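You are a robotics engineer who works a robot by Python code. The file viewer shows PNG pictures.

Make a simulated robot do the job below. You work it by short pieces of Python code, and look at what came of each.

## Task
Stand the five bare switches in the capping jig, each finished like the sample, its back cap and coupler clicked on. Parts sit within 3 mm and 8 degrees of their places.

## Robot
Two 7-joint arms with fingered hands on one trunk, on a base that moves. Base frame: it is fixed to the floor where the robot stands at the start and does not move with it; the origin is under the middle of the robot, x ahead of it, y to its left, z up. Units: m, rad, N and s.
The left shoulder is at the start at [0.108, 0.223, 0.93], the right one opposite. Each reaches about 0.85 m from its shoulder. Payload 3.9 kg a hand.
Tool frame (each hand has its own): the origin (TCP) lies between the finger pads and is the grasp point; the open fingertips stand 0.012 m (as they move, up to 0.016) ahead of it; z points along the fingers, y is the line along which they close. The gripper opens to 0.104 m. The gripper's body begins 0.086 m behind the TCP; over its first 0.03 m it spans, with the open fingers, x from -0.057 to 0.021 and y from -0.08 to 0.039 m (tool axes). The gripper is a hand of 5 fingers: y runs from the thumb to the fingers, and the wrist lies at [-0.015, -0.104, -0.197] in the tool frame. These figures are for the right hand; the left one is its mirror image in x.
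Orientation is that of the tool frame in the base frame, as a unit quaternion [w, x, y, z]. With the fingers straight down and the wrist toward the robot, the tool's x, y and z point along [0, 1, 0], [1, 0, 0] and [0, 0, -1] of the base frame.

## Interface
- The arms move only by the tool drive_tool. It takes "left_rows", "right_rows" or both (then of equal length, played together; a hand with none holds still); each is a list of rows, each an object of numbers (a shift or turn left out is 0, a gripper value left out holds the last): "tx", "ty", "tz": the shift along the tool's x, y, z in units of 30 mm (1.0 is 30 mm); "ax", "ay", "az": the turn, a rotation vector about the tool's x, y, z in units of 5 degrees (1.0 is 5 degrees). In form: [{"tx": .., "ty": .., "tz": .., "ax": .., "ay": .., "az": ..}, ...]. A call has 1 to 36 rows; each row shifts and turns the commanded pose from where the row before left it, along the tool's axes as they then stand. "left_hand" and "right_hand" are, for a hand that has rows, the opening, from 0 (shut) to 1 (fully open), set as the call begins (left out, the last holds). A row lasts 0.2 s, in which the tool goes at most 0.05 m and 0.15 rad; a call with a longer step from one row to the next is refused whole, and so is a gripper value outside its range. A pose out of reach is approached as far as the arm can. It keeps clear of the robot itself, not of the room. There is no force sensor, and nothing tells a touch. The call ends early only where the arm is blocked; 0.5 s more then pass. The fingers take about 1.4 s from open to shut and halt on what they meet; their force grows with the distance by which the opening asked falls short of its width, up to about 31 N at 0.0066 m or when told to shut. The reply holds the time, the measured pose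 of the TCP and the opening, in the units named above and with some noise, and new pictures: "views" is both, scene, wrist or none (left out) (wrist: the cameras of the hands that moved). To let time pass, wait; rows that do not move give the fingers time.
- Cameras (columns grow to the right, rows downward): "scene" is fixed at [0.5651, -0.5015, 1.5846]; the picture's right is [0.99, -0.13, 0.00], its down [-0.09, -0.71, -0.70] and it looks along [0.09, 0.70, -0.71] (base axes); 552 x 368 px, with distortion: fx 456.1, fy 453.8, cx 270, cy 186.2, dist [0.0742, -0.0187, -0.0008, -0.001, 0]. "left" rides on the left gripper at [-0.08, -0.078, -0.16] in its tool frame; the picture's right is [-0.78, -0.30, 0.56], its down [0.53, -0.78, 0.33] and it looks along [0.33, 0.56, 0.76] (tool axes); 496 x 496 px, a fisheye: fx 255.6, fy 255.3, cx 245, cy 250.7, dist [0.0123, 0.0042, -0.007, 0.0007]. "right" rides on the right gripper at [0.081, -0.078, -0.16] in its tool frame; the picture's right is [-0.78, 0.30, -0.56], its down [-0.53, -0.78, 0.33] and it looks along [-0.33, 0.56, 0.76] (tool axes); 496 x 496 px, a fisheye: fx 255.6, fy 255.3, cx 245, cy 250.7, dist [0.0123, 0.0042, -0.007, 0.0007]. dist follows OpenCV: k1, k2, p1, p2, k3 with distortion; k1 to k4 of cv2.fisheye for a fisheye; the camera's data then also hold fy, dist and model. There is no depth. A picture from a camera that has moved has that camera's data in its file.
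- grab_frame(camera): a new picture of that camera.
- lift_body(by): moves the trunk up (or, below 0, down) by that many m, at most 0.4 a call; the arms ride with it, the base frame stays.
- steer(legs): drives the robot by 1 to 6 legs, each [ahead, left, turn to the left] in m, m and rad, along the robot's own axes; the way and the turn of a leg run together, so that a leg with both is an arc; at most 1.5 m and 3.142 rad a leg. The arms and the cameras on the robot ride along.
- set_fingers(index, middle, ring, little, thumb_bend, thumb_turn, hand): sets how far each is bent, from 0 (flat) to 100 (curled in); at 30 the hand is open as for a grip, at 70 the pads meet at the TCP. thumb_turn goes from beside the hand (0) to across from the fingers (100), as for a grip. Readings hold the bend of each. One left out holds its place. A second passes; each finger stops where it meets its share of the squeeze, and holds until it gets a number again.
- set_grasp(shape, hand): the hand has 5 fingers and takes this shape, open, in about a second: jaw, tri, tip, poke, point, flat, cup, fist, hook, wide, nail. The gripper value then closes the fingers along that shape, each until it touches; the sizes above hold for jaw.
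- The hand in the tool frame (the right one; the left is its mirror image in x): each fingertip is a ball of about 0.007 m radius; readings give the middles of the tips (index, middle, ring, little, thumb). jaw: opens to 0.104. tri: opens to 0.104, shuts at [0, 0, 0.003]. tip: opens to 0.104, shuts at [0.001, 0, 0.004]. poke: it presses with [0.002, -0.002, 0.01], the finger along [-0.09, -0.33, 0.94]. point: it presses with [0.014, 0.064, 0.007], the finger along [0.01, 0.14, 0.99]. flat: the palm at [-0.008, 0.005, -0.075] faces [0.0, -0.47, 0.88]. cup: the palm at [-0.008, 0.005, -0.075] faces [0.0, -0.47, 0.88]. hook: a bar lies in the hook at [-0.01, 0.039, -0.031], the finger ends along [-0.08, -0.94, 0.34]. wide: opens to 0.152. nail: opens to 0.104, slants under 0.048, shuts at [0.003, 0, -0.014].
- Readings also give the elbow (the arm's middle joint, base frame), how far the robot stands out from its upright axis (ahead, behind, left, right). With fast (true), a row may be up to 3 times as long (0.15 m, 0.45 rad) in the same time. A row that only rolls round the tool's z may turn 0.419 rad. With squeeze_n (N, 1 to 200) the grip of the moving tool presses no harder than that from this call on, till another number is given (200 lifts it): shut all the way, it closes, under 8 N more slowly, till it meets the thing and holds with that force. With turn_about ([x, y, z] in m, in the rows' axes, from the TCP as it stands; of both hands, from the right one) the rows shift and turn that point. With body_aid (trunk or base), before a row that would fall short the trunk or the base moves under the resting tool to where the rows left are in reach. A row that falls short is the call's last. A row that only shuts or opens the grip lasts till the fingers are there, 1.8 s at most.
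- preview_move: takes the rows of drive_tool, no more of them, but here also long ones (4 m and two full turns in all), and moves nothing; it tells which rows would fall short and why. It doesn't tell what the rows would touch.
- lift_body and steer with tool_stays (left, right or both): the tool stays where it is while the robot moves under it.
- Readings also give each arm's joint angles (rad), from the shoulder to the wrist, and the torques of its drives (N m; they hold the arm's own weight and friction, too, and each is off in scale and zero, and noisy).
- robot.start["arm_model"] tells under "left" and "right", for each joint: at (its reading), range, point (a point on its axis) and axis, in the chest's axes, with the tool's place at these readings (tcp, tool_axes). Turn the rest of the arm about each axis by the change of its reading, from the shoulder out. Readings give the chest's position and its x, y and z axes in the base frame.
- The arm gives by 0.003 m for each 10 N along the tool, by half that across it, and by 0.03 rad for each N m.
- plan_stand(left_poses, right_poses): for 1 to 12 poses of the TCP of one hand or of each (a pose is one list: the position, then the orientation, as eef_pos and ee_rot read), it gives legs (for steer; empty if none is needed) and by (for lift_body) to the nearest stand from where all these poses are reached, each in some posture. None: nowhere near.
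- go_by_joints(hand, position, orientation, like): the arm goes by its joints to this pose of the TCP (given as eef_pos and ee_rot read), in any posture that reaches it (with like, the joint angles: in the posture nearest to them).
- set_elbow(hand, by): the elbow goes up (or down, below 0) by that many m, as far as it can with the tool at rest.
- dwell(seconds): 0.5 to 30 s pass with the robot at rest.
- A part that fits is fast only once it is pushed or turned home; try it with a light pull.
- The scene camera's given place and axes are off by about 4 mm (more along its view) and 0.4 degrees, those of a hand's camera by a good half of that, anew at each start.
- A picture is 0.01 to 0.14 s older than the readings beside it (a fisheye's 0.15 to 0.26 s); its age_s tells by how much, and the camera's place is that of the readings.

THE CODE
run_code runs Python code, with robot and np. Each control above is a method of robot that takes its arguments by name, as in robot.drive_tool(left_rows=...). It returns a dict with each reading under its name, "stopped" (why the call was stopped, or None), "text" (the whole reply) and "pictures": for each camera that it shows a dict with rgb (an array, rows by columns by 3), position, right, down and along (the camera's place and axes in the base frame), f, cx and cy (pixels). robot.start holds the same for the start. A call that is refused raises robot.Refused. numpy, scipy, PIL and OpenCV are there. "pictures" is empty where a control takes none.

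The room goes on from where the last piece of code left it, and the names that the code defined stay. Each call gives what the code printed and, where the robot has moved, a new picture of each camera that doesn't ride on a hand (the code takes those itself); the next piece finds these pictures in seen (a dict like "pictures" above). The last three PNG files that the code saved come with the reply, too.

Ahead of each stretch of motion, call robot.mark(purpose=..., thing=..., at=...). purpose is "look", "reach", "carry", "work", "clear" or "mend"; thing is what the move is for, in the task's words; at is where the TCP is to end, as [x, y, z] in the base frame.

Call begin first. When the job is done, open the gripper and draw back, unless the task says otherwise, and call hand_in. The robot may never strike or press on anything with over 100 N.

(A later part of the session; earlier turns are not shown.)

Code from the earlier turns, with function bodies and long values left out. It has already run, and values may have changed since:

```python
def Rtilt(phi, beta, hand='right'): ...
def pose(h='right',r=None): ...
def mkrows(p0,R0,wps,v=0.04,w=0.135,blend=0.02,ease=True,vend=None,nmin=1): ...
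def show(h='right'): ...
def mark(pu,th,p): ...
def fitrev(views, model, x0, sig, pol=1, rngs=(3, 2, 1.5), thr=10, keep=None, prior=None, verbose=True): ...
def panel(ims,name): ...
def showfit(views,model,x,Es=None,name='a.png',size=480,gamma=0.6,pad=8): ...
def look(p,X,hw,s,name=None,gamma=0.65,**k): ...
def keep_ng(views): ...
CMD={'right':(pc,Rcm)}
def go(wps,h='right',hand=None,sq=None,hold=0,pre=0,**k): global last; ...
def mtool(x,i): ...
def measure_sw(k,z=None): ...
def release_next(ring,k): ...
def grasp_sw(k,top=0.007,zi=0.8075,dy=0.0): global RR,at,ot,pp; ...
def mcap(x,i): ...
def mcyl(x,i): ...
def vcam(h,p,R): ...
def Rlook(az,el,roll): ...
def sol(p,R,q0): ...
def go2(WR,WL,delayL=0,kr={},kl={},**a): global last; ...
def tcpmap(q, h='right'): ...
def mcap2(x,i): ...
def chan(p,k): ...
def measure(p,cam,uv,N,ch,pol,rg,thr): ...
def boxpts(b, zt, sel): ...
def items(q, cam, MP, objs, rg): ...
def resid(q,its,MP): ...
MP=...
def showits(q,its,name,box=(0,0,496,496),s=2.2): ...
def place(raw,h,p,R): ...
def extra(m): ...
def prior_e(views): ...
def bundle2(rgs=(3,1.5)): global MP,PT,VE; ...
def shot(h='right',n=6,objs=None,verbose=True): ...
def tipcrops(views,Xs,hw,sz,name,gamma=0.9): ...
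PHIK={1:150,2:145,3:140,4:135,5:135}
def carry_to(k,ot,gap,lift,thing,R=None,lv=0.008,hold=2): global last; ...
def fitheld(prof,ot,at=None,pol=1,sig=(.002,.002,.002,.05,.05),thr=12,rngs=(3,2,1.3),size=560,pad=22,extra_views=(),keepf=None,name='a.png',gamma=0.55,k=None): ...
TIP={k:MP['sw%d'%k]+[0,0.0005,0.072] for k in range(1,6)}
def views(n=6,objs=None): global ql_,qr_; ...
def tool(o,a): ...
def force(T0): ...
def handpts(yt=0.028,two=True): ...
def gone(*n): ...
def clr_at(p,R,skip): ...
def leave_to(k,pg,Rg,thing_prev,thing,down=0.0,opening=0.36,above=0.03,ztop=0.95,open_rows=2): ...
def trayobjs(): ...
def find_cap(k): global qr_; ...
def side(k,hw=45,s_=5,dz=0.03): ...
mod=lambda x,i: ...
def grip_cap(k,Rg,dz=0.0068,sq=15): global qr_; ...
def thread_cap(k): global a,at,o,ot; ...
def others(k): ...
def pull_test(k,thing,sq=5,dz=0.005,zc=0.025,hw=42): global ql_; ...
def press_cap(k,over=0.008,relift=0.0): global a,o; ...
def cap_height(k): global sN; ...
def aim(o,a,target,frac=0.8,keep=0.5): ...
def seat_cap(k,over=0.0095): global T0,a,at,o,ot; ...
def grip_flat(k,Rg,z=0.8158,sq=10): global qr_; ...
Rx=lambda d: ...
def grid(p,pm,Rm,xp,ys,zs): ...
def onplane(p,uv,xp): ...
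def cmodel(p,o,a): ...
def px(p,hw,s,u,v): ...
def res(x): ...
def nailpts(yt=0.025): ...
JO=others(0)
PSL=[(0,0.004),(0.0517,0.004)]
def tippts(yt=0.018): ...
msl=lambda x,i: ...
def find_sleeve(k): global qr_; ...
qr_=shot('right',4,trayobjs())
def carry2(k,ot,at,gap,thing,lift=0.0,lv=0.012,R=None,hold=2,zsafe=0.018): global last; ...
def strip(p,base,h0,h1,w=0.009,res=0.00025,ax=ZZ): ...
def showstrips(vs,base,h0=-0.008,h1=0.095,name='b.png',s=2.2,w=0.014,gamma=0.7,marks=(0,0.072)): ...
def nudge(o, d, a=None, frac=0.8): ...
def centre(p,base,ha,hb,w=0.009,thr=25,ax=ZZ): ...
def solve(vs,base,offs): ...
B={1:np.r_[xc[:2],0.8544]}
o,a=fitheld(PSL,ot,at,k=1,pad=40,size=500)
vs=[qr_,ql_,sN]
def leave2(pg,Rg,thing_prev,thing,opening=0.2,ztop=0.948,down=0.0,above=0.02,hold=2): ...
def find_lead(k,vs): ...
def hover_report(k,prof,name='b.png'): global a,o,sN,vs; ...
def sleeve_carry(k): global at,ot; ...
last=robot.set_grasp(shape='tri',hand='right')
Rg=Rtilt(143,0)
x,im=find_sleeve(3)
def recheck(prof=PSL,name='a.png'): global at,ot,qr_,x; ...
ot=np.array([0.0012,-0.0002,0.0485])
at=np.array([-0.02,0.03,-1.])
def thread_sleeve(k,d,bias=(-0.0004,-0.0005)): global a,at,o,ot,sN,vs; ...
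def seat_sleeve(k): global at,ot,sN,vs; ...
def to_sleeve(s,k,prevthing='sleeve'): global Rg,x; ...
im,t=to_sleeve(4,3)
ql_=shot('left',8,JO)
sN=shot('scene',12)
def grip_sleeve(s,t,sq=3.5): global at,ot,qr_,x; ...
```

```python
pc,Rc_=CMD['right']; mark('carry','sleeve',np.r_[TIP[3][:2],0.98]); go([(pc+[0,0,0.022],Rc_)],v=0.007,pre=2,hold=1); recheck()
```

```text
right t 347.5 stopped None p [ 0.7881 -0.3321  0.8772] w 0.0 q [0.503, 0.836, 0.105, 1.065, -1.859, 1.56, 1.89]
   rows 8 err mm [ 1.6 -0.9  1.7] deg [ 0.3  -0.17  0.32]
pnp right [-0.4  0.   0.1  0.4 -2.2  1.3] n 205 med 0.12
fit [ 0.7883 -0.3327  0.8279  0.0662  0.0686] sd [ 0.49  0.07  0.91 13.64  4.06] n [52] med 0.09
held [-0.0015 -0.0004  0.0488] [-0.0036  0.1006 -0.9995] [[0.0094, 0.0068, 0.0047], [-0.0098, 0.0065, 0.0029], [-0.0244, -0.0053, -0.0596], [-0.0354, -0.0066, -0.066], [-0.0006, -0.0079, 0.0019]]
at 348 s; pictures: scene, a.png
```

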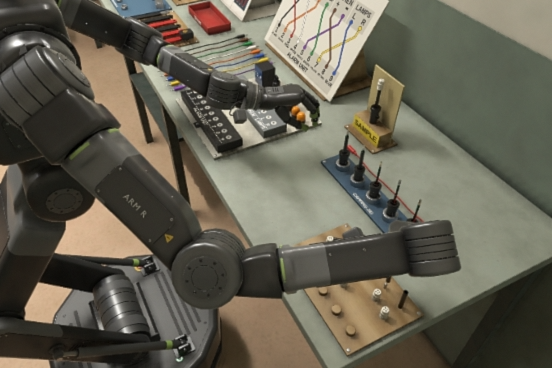

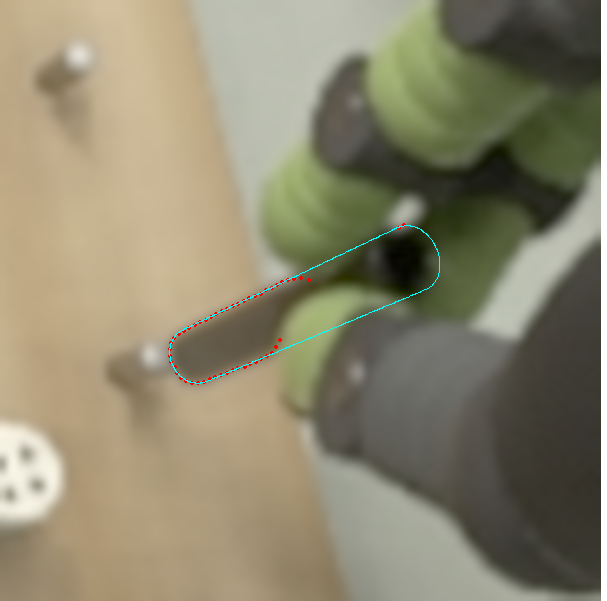

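```python
at=np.array([0.0,0.1,-1.0])
carry2(3,ot+Rtilt(PHIK[3],0).T@[-0.0003,-0.0006,0],at,0.004,'sleeve',lift=0.015,lv=0.016)
d=hover_report(3,PSL)
```

```text
{'sl5': 33, 'w3': 42, 'co4': 49, 'w2': 55, 'co5': 57}
11 ['every row is in reach']
right t 350.6 stopped None p [ 0.9027 -0.1315  0.9802] w 0.0002 q [0.841, 0.564, -0.152, 1.248, -2.028, 1.557, 2.358]
err [-0.5 -0.   1.6] [[0.0092, 0.0059, 0.0036], [-0.0086, 0.0071, 0.0036], [-0.0256, -0.0056, -0.0606], [-0.0357, -0.0072, -0.0676], [0.0003, -0.0076, 0.0033]]
pnp right [-0.2  0.2  0.2 -1.4  0.1  0.3] n 172 med 0.2
pnp left [ 0.3 -0.1  0.7 -1.2 -0.1 -0.2] n 101 med 0.12
fit [ 0.9054 -0.1277  0.9317  0.0176 -0.0461] sd [0.13 0.07 0.17 6.42 3.34] n [44, 76] med 0.08
in tool [0.0001 0.0011 0.0483] [-0.0347  0.0587 -0.9977] tilt deg [ 1.  -2.6] ('to tip mm', array([-1.8,  2.7,  5.3]))
  part [-2.5   8.25] lead [1.13 4.5 ]
  part [-1.   8.5] lead [-0.25  6.  ]
  part [-3.25  8.  ] lead [0.88 5.5 ]
offset mm [-2.49  3.33] res [-0.01  0.    0.01]
at 351 s; pictures: scene, a.png, b.png
```

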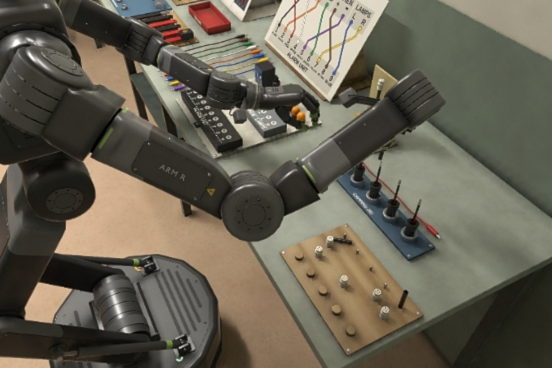

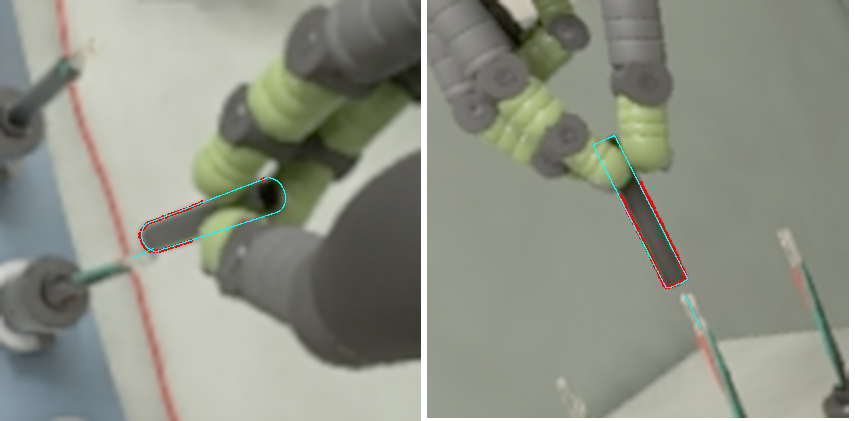

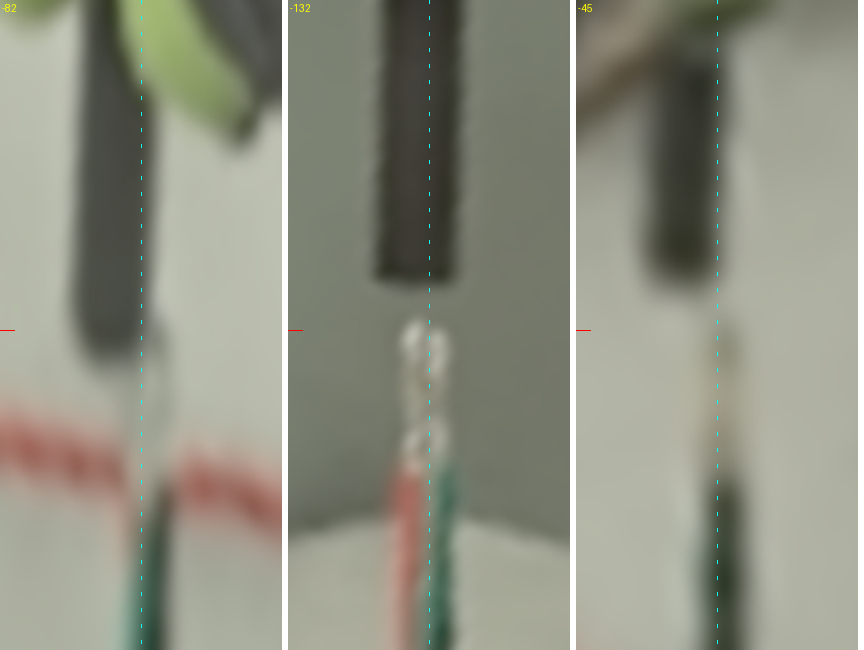

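```python
p,R=nudge(o,[0.0022,-0.0030,-0.002],a); ot,at=tool(o,a); go([(p,R)],v=0.003,w=0.025,hold=2)
d=hover_report(3,PSL)
```

```text
right t 351.5 stopped None p [ 0.9063 -0.1327  0.9775] w 0.0002 q [0.838, 0.553, -0.148, 1.264, -2.068, 1.557, 2.351]
   rows 4 err mm [1.6 0.1 0.8] deg [0.39 0.18 0.37]
pnp right [-0.5 -0.2 -0.4 -0.8 -1.2  2.8] n 171 med 0.2
pnp left [ 0.6 -0.1  0.6 -1.4  0.5 -0.5] n 100 med 0.12
fit [ 0.9087 -0.1299  0.9296 -0.0002 -0.0127] sd [0.12 0.06 0.19 6.17 3.33] n [45, 75] med 0.08
in tool [0.0003 0.0011 0.0478] [-0.0332  0.0534 -0.998 ] tilt deg [-0.  -0.7] ('to tip mm', array([1.5, 0.5, 3.2]))
  part [-0.44  8.  ] lead [1.13 4.5 ]
  part [-1.81  8.25] lead [-0.37  6.25]
  part [0.63 8.25] lead [0.88 5.5 ]
offset mm [0.82 1.41] res [ 0.24 -0.15 -0.18]
at 352 s; pictures: scene, a.png, b.png
```

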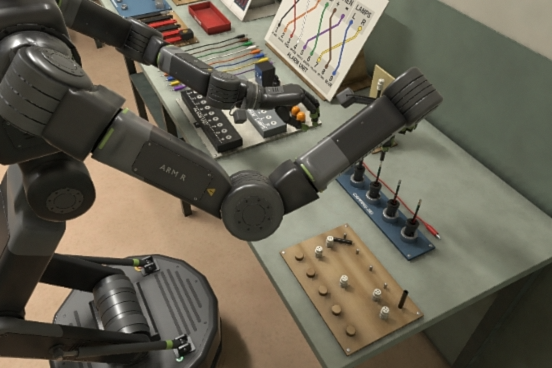

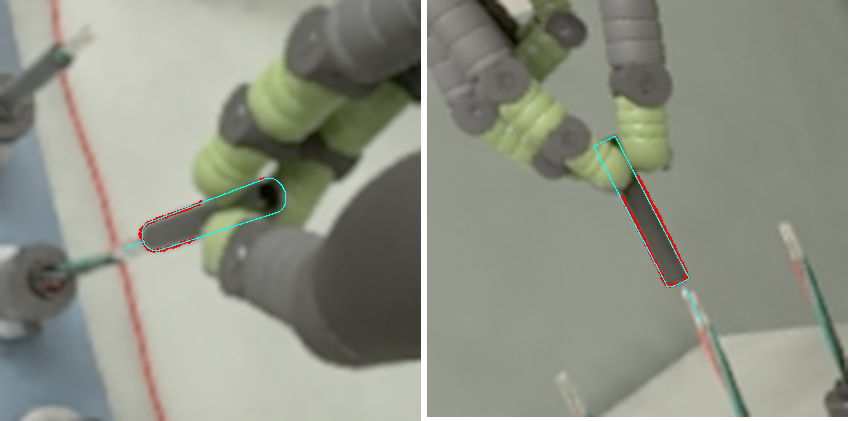

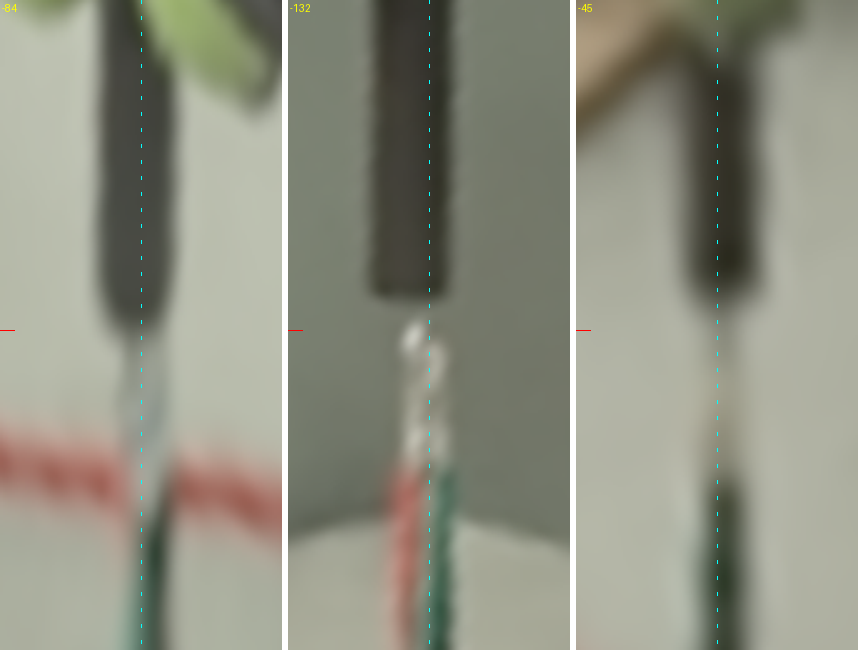

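```python
def thread_sleeve(k,d,bias=(0,0)):
    global o,a,ot,at,vs,sN,last
    pc,Rc_=CMD['right']; ot,at=tool(o,a); gap=o[2]-TIP[k][2]
    p0=pc+np.r_[-d+np.array(bias),-0.0005]; p=np.r_[p0[:2],pc[2]-gap-0.02]
    mark('carry','sleeve',p-[0,0,0.052])
    rows=mkrows(pc,Rc_,[(p0,Rc_)],v=0.003,ease=False)+mkrows(p0,Rc_,[(p,Rc_)],v=0.0045)+[{'tx':0.0}]*2
    last=robot.drive_tool(right_rows=rows); CMD['right']=(p,Rc_); show(); print('err',((pose()[0]-p)*1000).round(1))
    views(6); sN=shot('scene',8); vs=[qr_,ql_,sN]; o,a=fitheld(PSL,ot,at,k=k,pad=40,size=420)
    showstrips(vs,B[k],h0=-0.005,h1=0.11,s=1.6)
thread_sleeve(3,np.array([0.0009,0.0012]))
```

```text
right t 353.7 stopped None p [ 0.9051 -0.135   0.9537] w 0.0011 q [0.801, 0.553, -0.148, 1.244, -2.066, 1.517, 2.318]
err [ 1.3 -1.   0.3]
pnp right [ 0.1 -0.3 -0.7  1.   0.6  0.4] n 163 med 0.19
pnp left [ 0.3 -0.1  0.7 -1.3 -0.1 -0.4] n 101 med 0.11
fit [ 0.9083 -0.1315  0.907  -0.006  -0.0212] sd [0.14 0.07 0.17 7.09 4.29] n [43, 74] med 0.07
in tool [0.0006 0.0018 0.0477] [-0.0348  0.0424 -0.9985] tilt deg [-0.3 -1.2] ('to tip mm', array([  1.1,  -1.1, -19.4]))
at 354 s; pictures: scene, a.png, b.png
```

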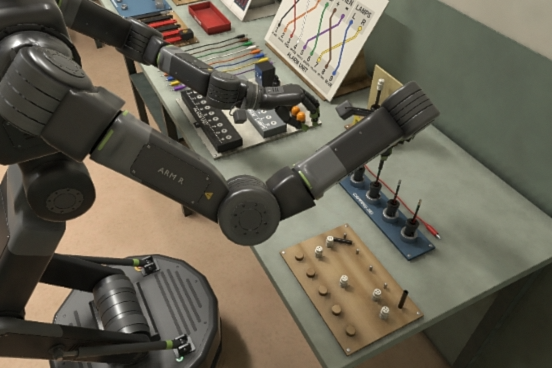

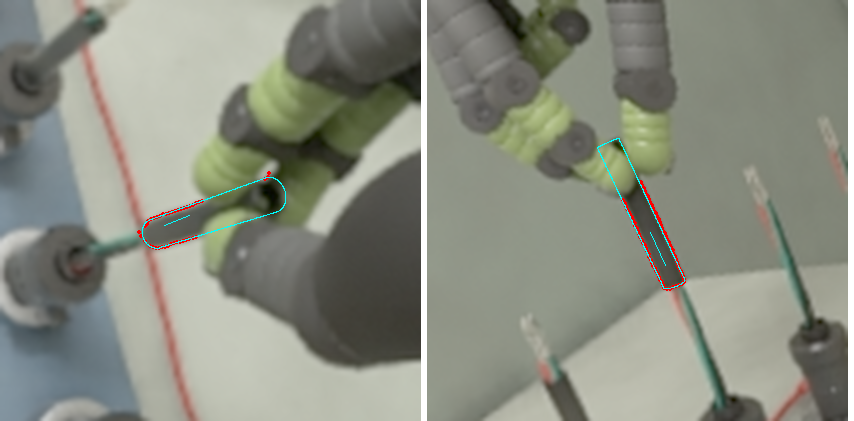

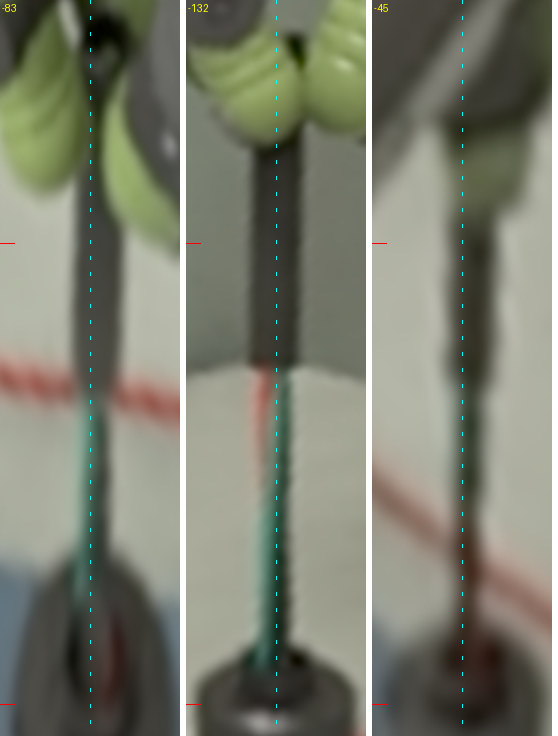

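```python
seat_sleeve(3)
```

```text
right t 355.7 stopped None p [ 0.9035 -0.1343  0.9023] w 0.0012 q [0.726, 0.534, -0.155, 1.194, -2.07, 1.414, 2.243]
   rows 10 err mm [ 0.8 -1.2  2.6] deg [0.3  0.24 0.26]
[-0.4 -0.9  2.4] [[0.0092, 0.0059, 0.0036], [-0.0086, 0.0071, 0.0036], [-0.0252, -0.0058, -0.0625], [-0.0369, -0.0068, -0.0669], [-0.0008, -0.0068, 0.0018]]
pnp right [-0.8 -0.4  0.9  1.5 -0.8  2.3] n 143 med 0.19
pnp left [ 0.3 -0.2  0.8 -1.1 -0.2 -0.8] n 101 med 0.12
model bottom [ 0.9069 -0.1299  0.8537]
at 356 s; pictures: scene, b.png
```

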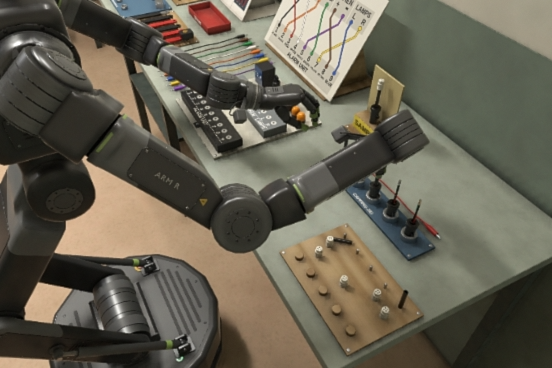

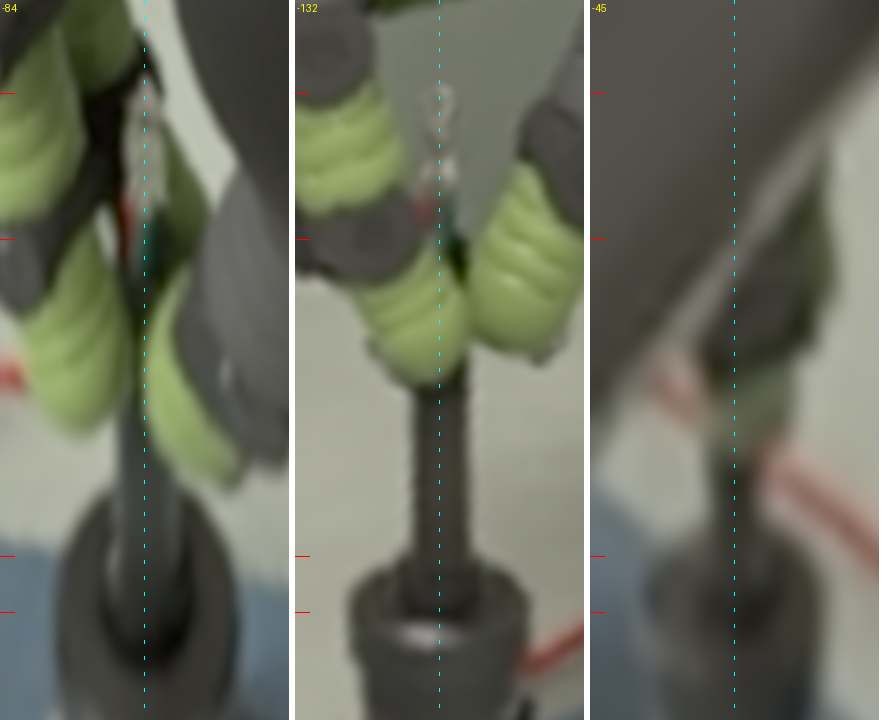

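```python
im,t=to_sleeve(5,4); ql_=shot('left',8,JO); sN=shot('scene',12)
panel([im]+showstrips([ql_,sN],B[3],h0=-0.015,h1=0.08,s=1.4,name=None,marks=(0,0.0077,0.0517,0.072),w=0.02),'a.png')
panel(find_lead(4,[ql_,sN])+find_lead(5,[ql_,sN]),'b.png')
```

```text
{'w3': 10, 'sl5': 11, 'w4': 13, 'w5': 33, 'co5': 36}
10 ['every row is in reach']
right t 357.0 stopped None p [ 0.9032 -0.1342  0.9004] w 0.0199 q [0.724, 0.534, -0.155, 1.194, -2.07, 1.414, 2.243]
   rows 1 err mm [ 0.5 -1.1  0.7] deg [0.4  0.19 0.26]
right t 360.3 stopped None p [ 0.7875 -0.381   0.8528] w 0.0199 q [0.578, 0.864, 0.072, 0.824, -1.859, 1.487, 1.773]
   rows 16 err mm [ 2.4 -2.2 -0.7] deg [ 0.35 -0.09 -0.05]
pnp right [-0.3 -0.3 -0.2  2.1 -5.5 -0.3] n 208 med 0.1
map-cmd [ 1.4 -1.1 -1.1]
fit [ 0.7874 -0.3775  0.8053  0.0016 -0.0021] sd [0.2  0.07 0.28 3.83 2.02] n [88] med 0.11
was [ 0.7869 -0.3779  0.8053]
top in tool [ 0.0011  0.0024 -0.0046] [[0.0081, 0.0166, 0.0032], [-0.0082, 0.0173, 0.0053], [-0.0249, -0.0065, -0.0552], [-0.0359, -0.0084, -0.0616], [0.0, -0.0198, 0.0027]]
pnp left [ 0.2 -0.1  0.6 -1.  -0.1 -0. ] n 101 med 0.12
fit [ 0.907  -0.1935  0.85    0.0002  0.0007] sd [0.18 0.2  0.14 3.94 4.02] n [31, 22] med 0.1
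4 cap moved [-0.2  0.5] [array([-0.6,  7.5]), array([0.1, 5. ])]
fit [ 0.9067 -0.2554  0.8499 -0.0004  0.0001] sd [0.18 0.2  0.14 3.97 3.97] n [27, 21] med 0.1
5 cap moved [-0.2  0.2] [array([-0.9,  7.5]), array([0. , 5.3])]
at 360 s; pictures: scene, a.png, b.png
```

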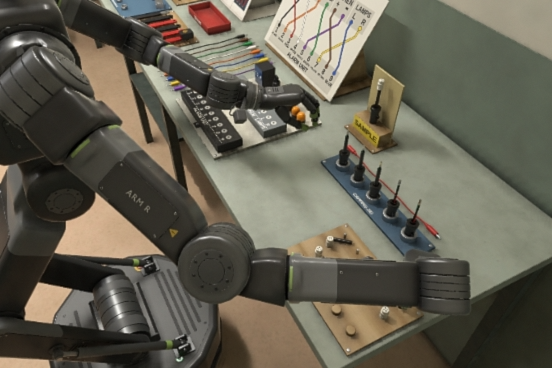

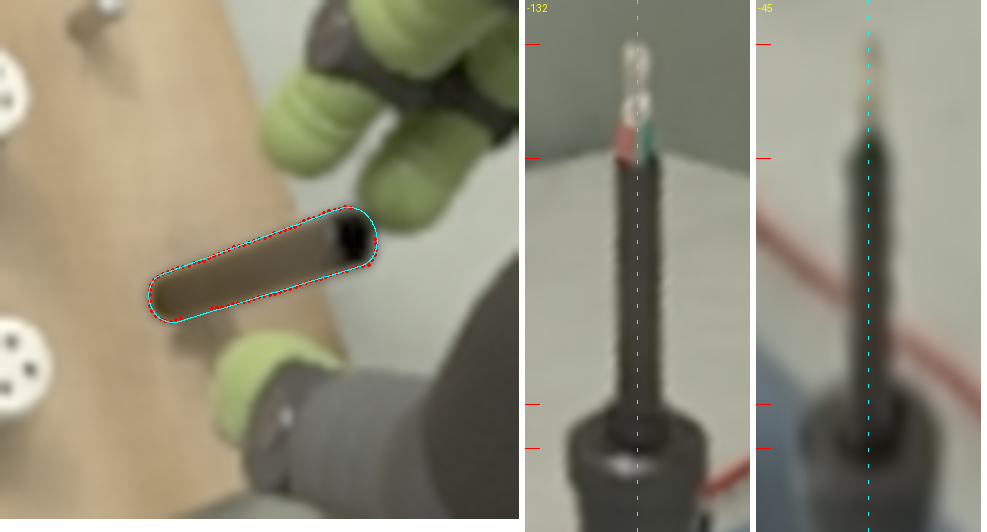

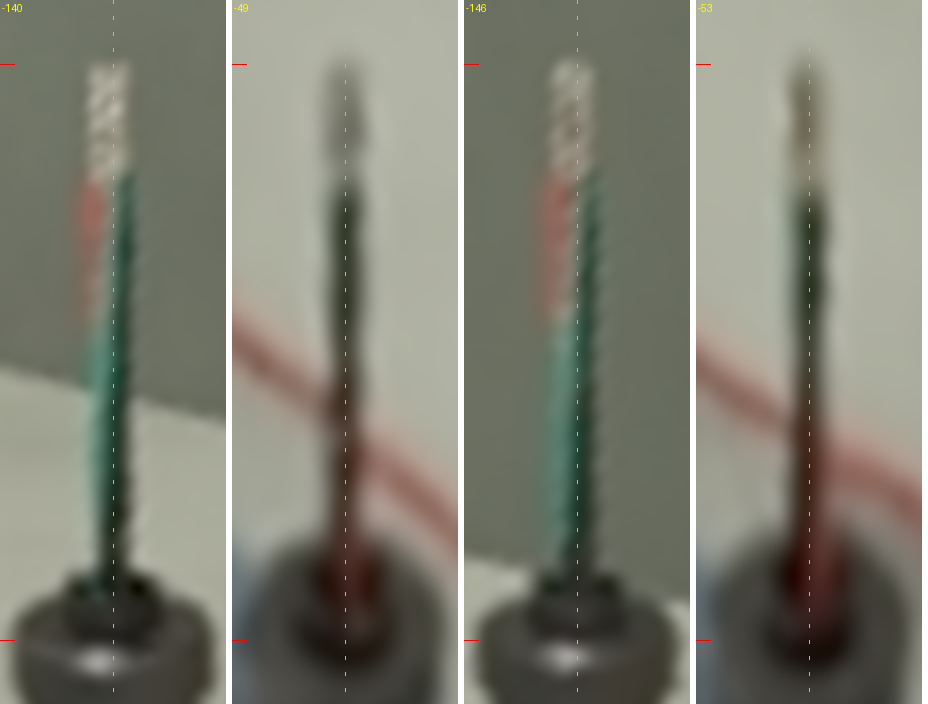

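```python
for k in (4,5): TIP[k]=B[k]+[0.0004,0.0003,0.072]
grip_sleeve(5,t-[0.0003,0.0006,0])
ft=np.array(last['right_fingertips']); span=(ft[0,1]+ft[1,1])/2-ft[4,1]; print('span',span)
if 0.0125<span<0.019 and abs(at[0])<0.08 and abs(at[1])<0.1:
    pc,Rc_=CMD['right']; mark('carry','sleeve',np.r_[TIP[4][:2],0.98]); go([(pc+[0,0,0.022],Rc_)],v=0.007,pre=1,hold=1); recheck(name='b.png')
```

```text
right t 362.1 stopped None p [ 0.7865 -0.3792  0.8527] w 0.0 q [0.572, 0.864, 0.073, 0.833, -1.857, 1.487, 1.778]
   rows 3 err mm [ 1.1 -1.4 -0.8] deg [ 0.35 -0.09 -0.05]
[[0.0086, 0.0034, 0.0054], [-0.0089, 0.0087, 0.0037], [-0.0245, -0.0059, -0.0609], [-0.0363, -0.006, -0.0664], [0.0002, -0.0082, 0.0025]]
pnp right [ 0.6 -0.  -0.4  1.7 -2.6 -1.4] n 208 med 0.1
fit [ 0.7873 -0.3778  0.8053  0.0204 -0.0025] sd [ 0.21  0.07  0.3  13.74  4.53] n [45] med 0.11
[-0.      0.0013  0.0479] [-0.0112  0.0174 -1.    ]
span 0.01425
right t 363.6 stopped None p [ 0.7878 -0.378   0.8753] w 0.0 q [0.578, 0.871, 0.105, 0.887, -1.878, 1.532, 1.826]
   rows 7 err mm [ 2.4 -0.2 -0.2] deg [ 0.35 -0.09 -0.05]
pnp right [-1.2  1.1  1.5 -0.2 -3.5 -1.6] n 213 med 0.11
fit [ 0.7875 -0.3786  0.8249  0.0396  0.0336] sd [ 0.49  0.08  0.92 17.37  4.67] n [45] med 0.11
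held [-0.0008 -0.0001  0.0479] [ 0.0007  0.0546 -0.9999] [[0.0086, 0.0034, 0.0054], [-0.0089, 0.0087, 0.0037], [-0.0253, -0.0064, -0.0609], [-0.0367, -0.0074, -0.0673], [0.0002, -0.0082, 0.0025]]
at 364 s; pictures: scene, a.png, b.png
```

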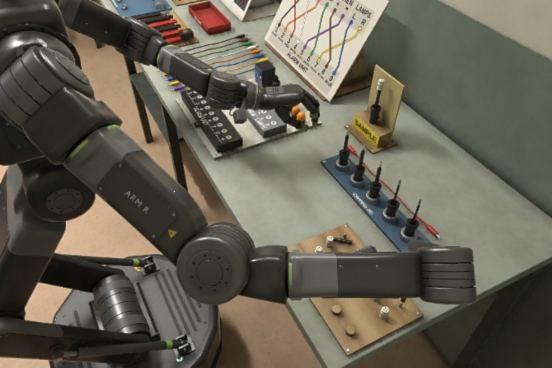

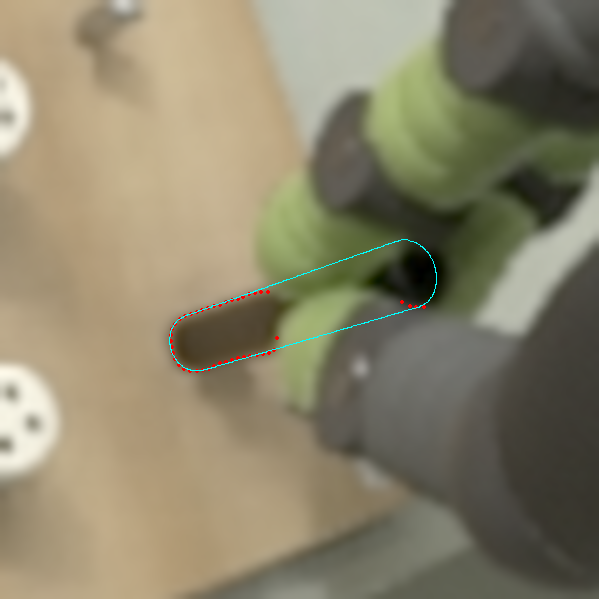

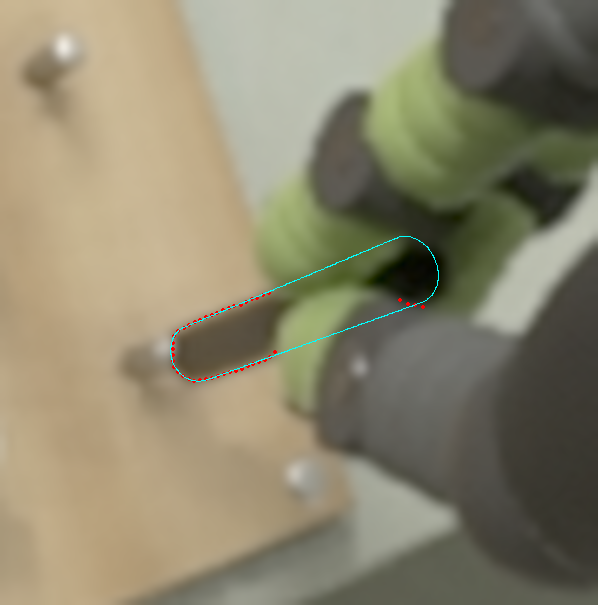

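```python
at=np.array([-0.01,0.05,-1.0])
carry2(4,ot+Rtilt(PHIK[4],0).T@[-0.0003,-0.0003,0],at,0.004,'sleeve',lift=0.015,lv=0.016)
d=hover_report(4,PSL)
```

```text
{'w4': 41, 'co5': 52, 'w3': 54, 'co4': 56, 'w5': 56}
10 ['every row is in reach']
right t 366.5 stopped None p [ 0.9045 -0.1934  0.9774] w 0.0 q [0.871, 0.639, -0.141, 1.147, -2.037, 1.541, 2.32]
err [-0.1  0.  -0.3] [[0.0091, 0.0036, 0.0042], [-0.0088, 0.0069, 0.0046], [-0.0253, -0.0064, -0.0609], [-0.0367, -0.0074, -0.0673], [0.0004, -0.0067, 0.0028]]
pnp right [ 0.2  0.2 -0.3 -0.2  1.2 -0.5] n 180 med 0.19
pnp left [ 0.3 -0.1  0.8 -1.2 -0.  -0.2] n 101 med 0.11
fit [ 0.9076 -0.1914  0.9305  0.0179 -0.0053] sd [0.16 0.08 0.38 8.54 4.36] n [38, 67] med 0.1
in tool [-0.0001  0.0016  0.0474] [-0.0239  0.0556 -0.9982] tilt deg [ 1.  -0.3] ('to tip mm', array([0.2, 1.8, 4.1]))
  part [-2.  8.] lead [-0.12  4.75]
  part [-2.12  8.25] lead [-0.75  7.5 ]
  part [-1.12  8.25] lead [0.13 5.  ]
offset mm [0.26 1.87] res [ 0. nan  0.]
at 367 s; pictures: scene, a.png, b.png
```

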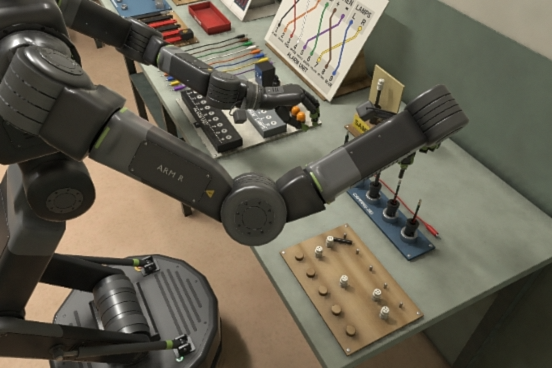

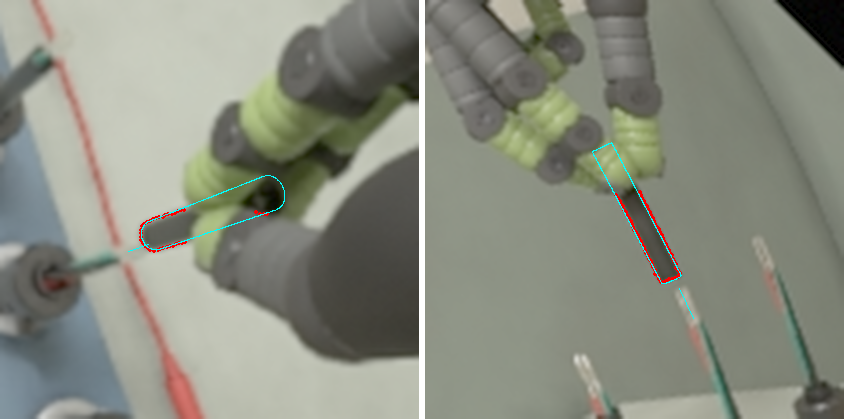

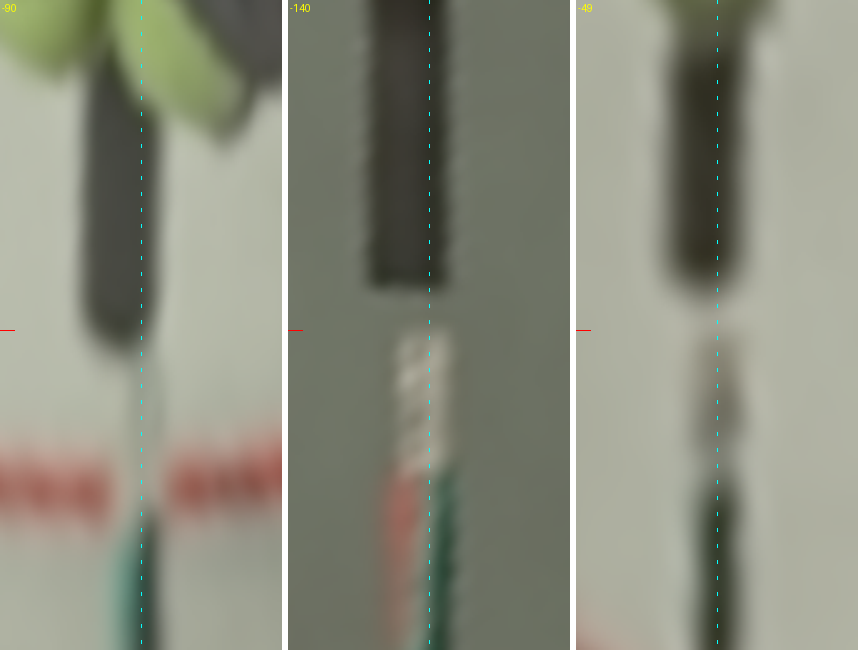

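```python
p,R=nudge(o,[-0.0007,-0.0014,-0.0015]); ot,at=tool(o,a); go([(p,R)],v=0.002,hold=2)
d=hover_report(4,PSL)
```

```text
right t 367.4 stopped None p [ 0.9033 -0.1966  0.9765] w 0.0 q [0.866, 0.641, -0.138, 1.148, -2.033, 1.539, 2.316]
   rows 4 err mm [-0.5 -1.8  0.3] deg [ 0.34 -0.19  0.07]
pnp right [-0.2 -0.7  0.3  2.7  0.8  1.1] n 179 med 0.19
pnp left [ 0.3 -0.2  0.8 -1.1 -0.  -0.2] n 101 med 0.11
fit [ 0.907  -0.1928  0.9289  0.0231 -0.0101] sd [0.17 0.07 0.41 8.79 4.55] n [37, 68] med 0.11
in tool [-0.0003  0.0018  0.0479] [-0.0288  0.0585 -0.9979] tilt deg [ 1.3 -0.6] ('to tip mm', array([-0.3,  0.5,  2.5]))
  part [-0.62  8.25] lead [0.5 4.5]
  part [-0.87  8.25] lead [-0.75  7.5 ]
  part [-0.62  8.25] lead [0.13 5.25]
offset mm [0.16 1.13] res [-0. nan -0.]
at 367 s; pictures: scene, a.png, b.png
```

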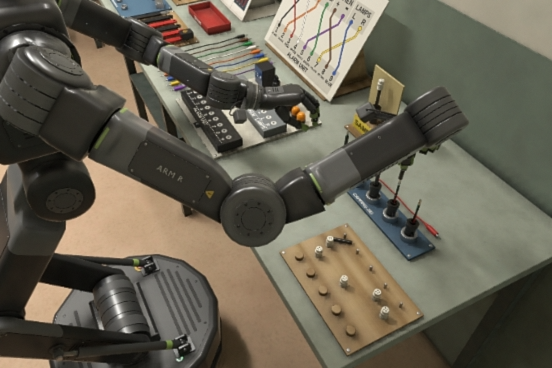

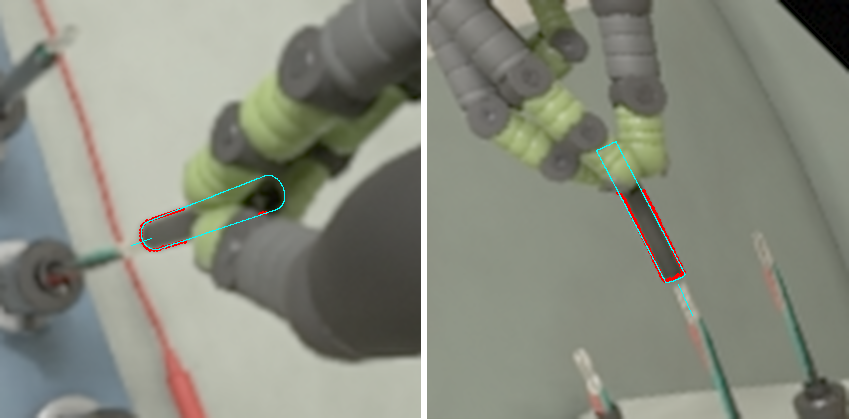

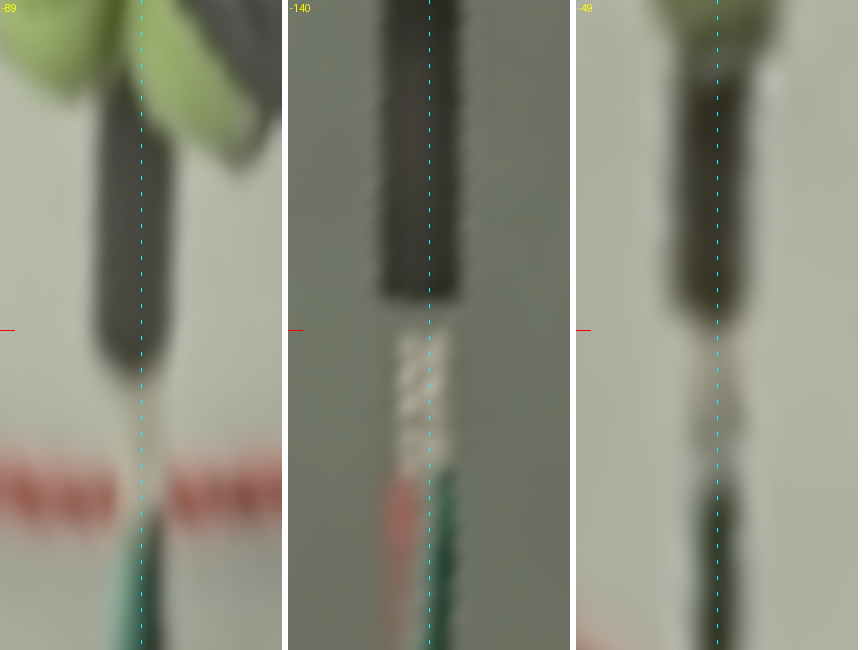

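```python
thread_sleeve(4,np.array([0.0002,0.0007]))
```

```text
right t 369.3 stopped None p [ 0.9042 -0.1958  0.9541] w 0.0 q [0.827, 0.621, -0.113, 1.133, -2.054, 1.513, 2.279]
err [ 0.6 -0.3  0.3]
pnp right [-0.1  0.  -0.9  0.2 -0.2  0.6] n 173 med 0.2
pnp left [ 0.2 -0.1  0.8 -1.2  0.   0. ] n 101 med 0.12
fit [ 0.9063 -0.1932  0.9077  0.0306 -0.0429] sd [0.14 0.08 0.25 7.84 4.5 ] n [36, 65] med 0.08
in tool [0.0002 0.0018 0.0471] [-0.0574  0.0379 -0.9976] tilt deg [ 1.7 -2.5] ('to tip mm', array([ -1. ,   0.1, -18.7]))
at 369 s; pictures: scene, a.png, b.png
```

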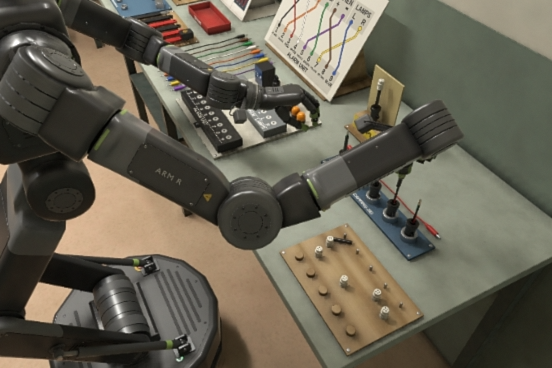

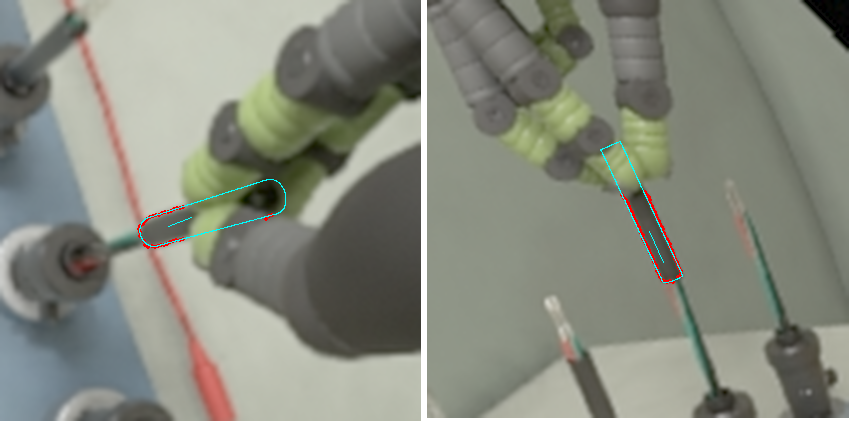

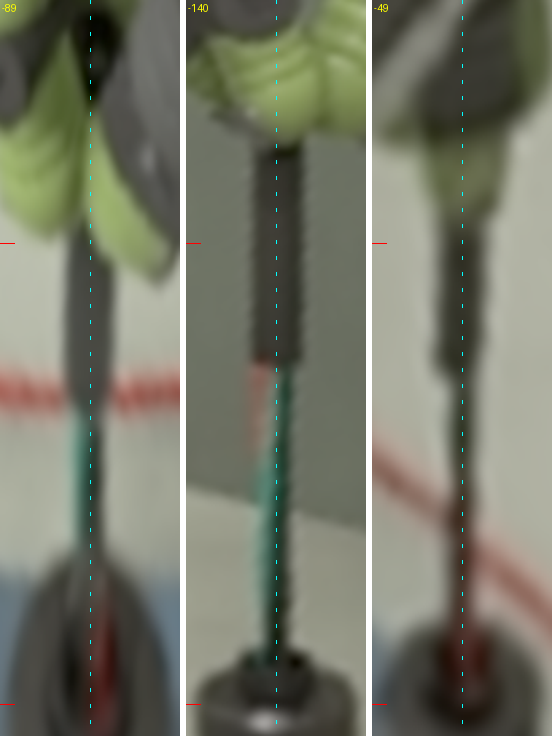

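```python
o=np.r_[(o+a*0.03)[:2],o[2]]; seat_sleeve(4)
```

```text
right t 371.5 stopped None p [ 0.9048 -0.1959  0.9017] w 0.0 q [0.763, 0.597, -0.12, 1.063, -2.053, 1.412, 2.199]
   rows 10 err mm [ 1.2 -1.3  2.5] deg [ 0.34 -0.19  0.07]
[0.3 0.9 0.6] [[0.0091, 0.0036, 0.0042], [-0.0088, 0.0069, 0.0046], [-0.0253, -0.0064, -0.0609], [-0.0367, -0.0074, -0.0673], [0.0004, -0.0067, 0.0028]]
pnp right [-0.9 -0.3  0.1  0.7 -1.   1.1] n 153 med 0.19
pnp left [ 0.2 -0.2  0.7 -0.9 -0.1 -0.3] n 101 med 0.11
model bottom [ 0.9079 -0.1936  0.8541]
at 371 s; pictures: scene, b.png
```

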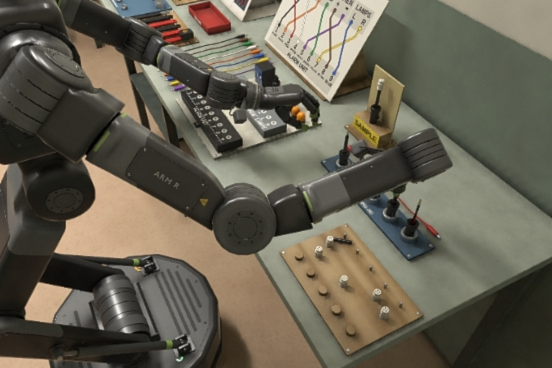

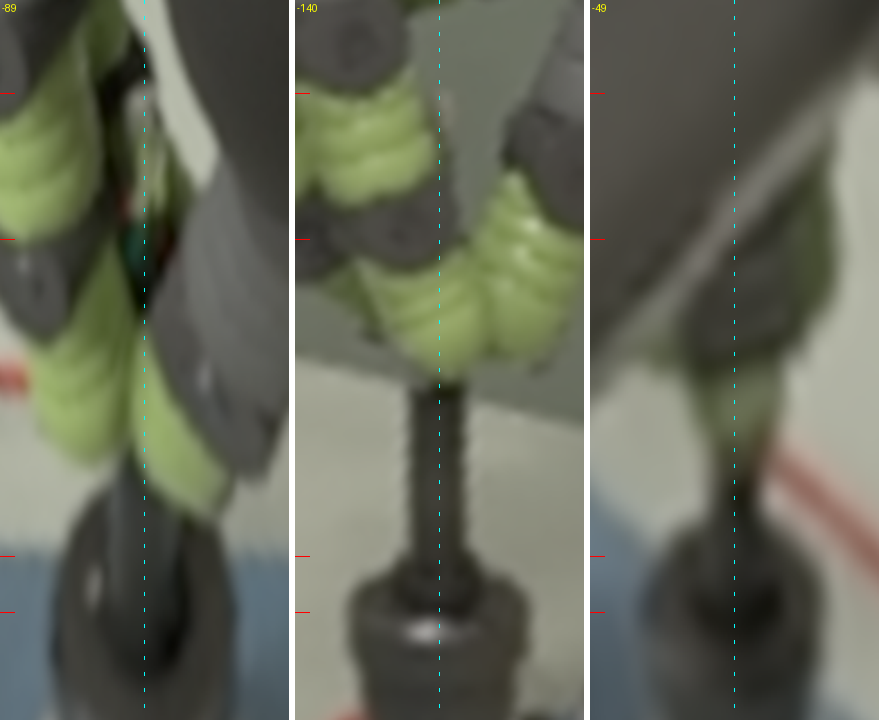

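```python
HP=handpts(0.022)
Rg=Rtilt(150,0); pg=np.r_[PT['co1'][:2],0.848]-Rg[:,1]*0.001
print(clr_at(np.r_[pg[:2],0.825],Rg,('co1',)))
leave2(pg,Rg,'sleeve','coupler',opening=0.27,above=0.012)
qr_=shot('right',14,trayobjs()); ql_=shot('left',10,JO); sN=shot('scene',14)
panel([look(qr_,PT['co%d'%k]-[0,0,0.012],20,12,gamma=1.3) for k in (1,2,3)],'a.png')
panel([look(qr_,[1.044,0.065,0.945],14,20,gamma=1.0),look(sN,[1.044,0.065,0.945],10,28,gamma=1.2),look(ql_,[1.044,0.065,0.945],14,20,gamma=1.2)],'b.png')
panel(sum([showstrips([ql_],B[k],h0=-0.015,h1=0.08,s=1.6,name=None,marks=(0,0.0077,0.0517,0.072),w=0.02) for k in (1,2,3,4,5)],[]),'c.png')
```

```text
{'co2': 8, 'table': 13, 'peg2': 46, 'peg1': 48, 'co3': 49}
{'w4': 10, 'co1': 22, 'co2': 23, 'w3': 34, 'w5': 40}
8 ['every row is in reach']
right t 373.2 stopped None p [ 0.9048 -0.1962  0.9013] w 0.0268 q [0.763, 0.597, -0.12, 1.063, -2.053, 1.412, 2.199]
   rows 1 err mm [ 1.3 -1.5  2.1] deg [ 0.34 -0.19  0.07]
right t 375.9 stopped None p [ 0.7498 -0.1945  0.8489] w 0.0267 q [0.229, 0.723, 0.086, 1.546, -1.862, 1.517, 2.084]
   rows 13 err mm [0.5 0.2 0.9] deg [0.41 0.06 0.15]
pnp right [-0.6 -0.3  0.4  0.3 -2.3  1. ] n 120 med 0.11
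pnp left [ 0.2 -0.2  0.6 -0.9 -0.1 -0.1] n 101 med 0.11
at 376 s; pictures: scene, a.png, b.png, c.png
```

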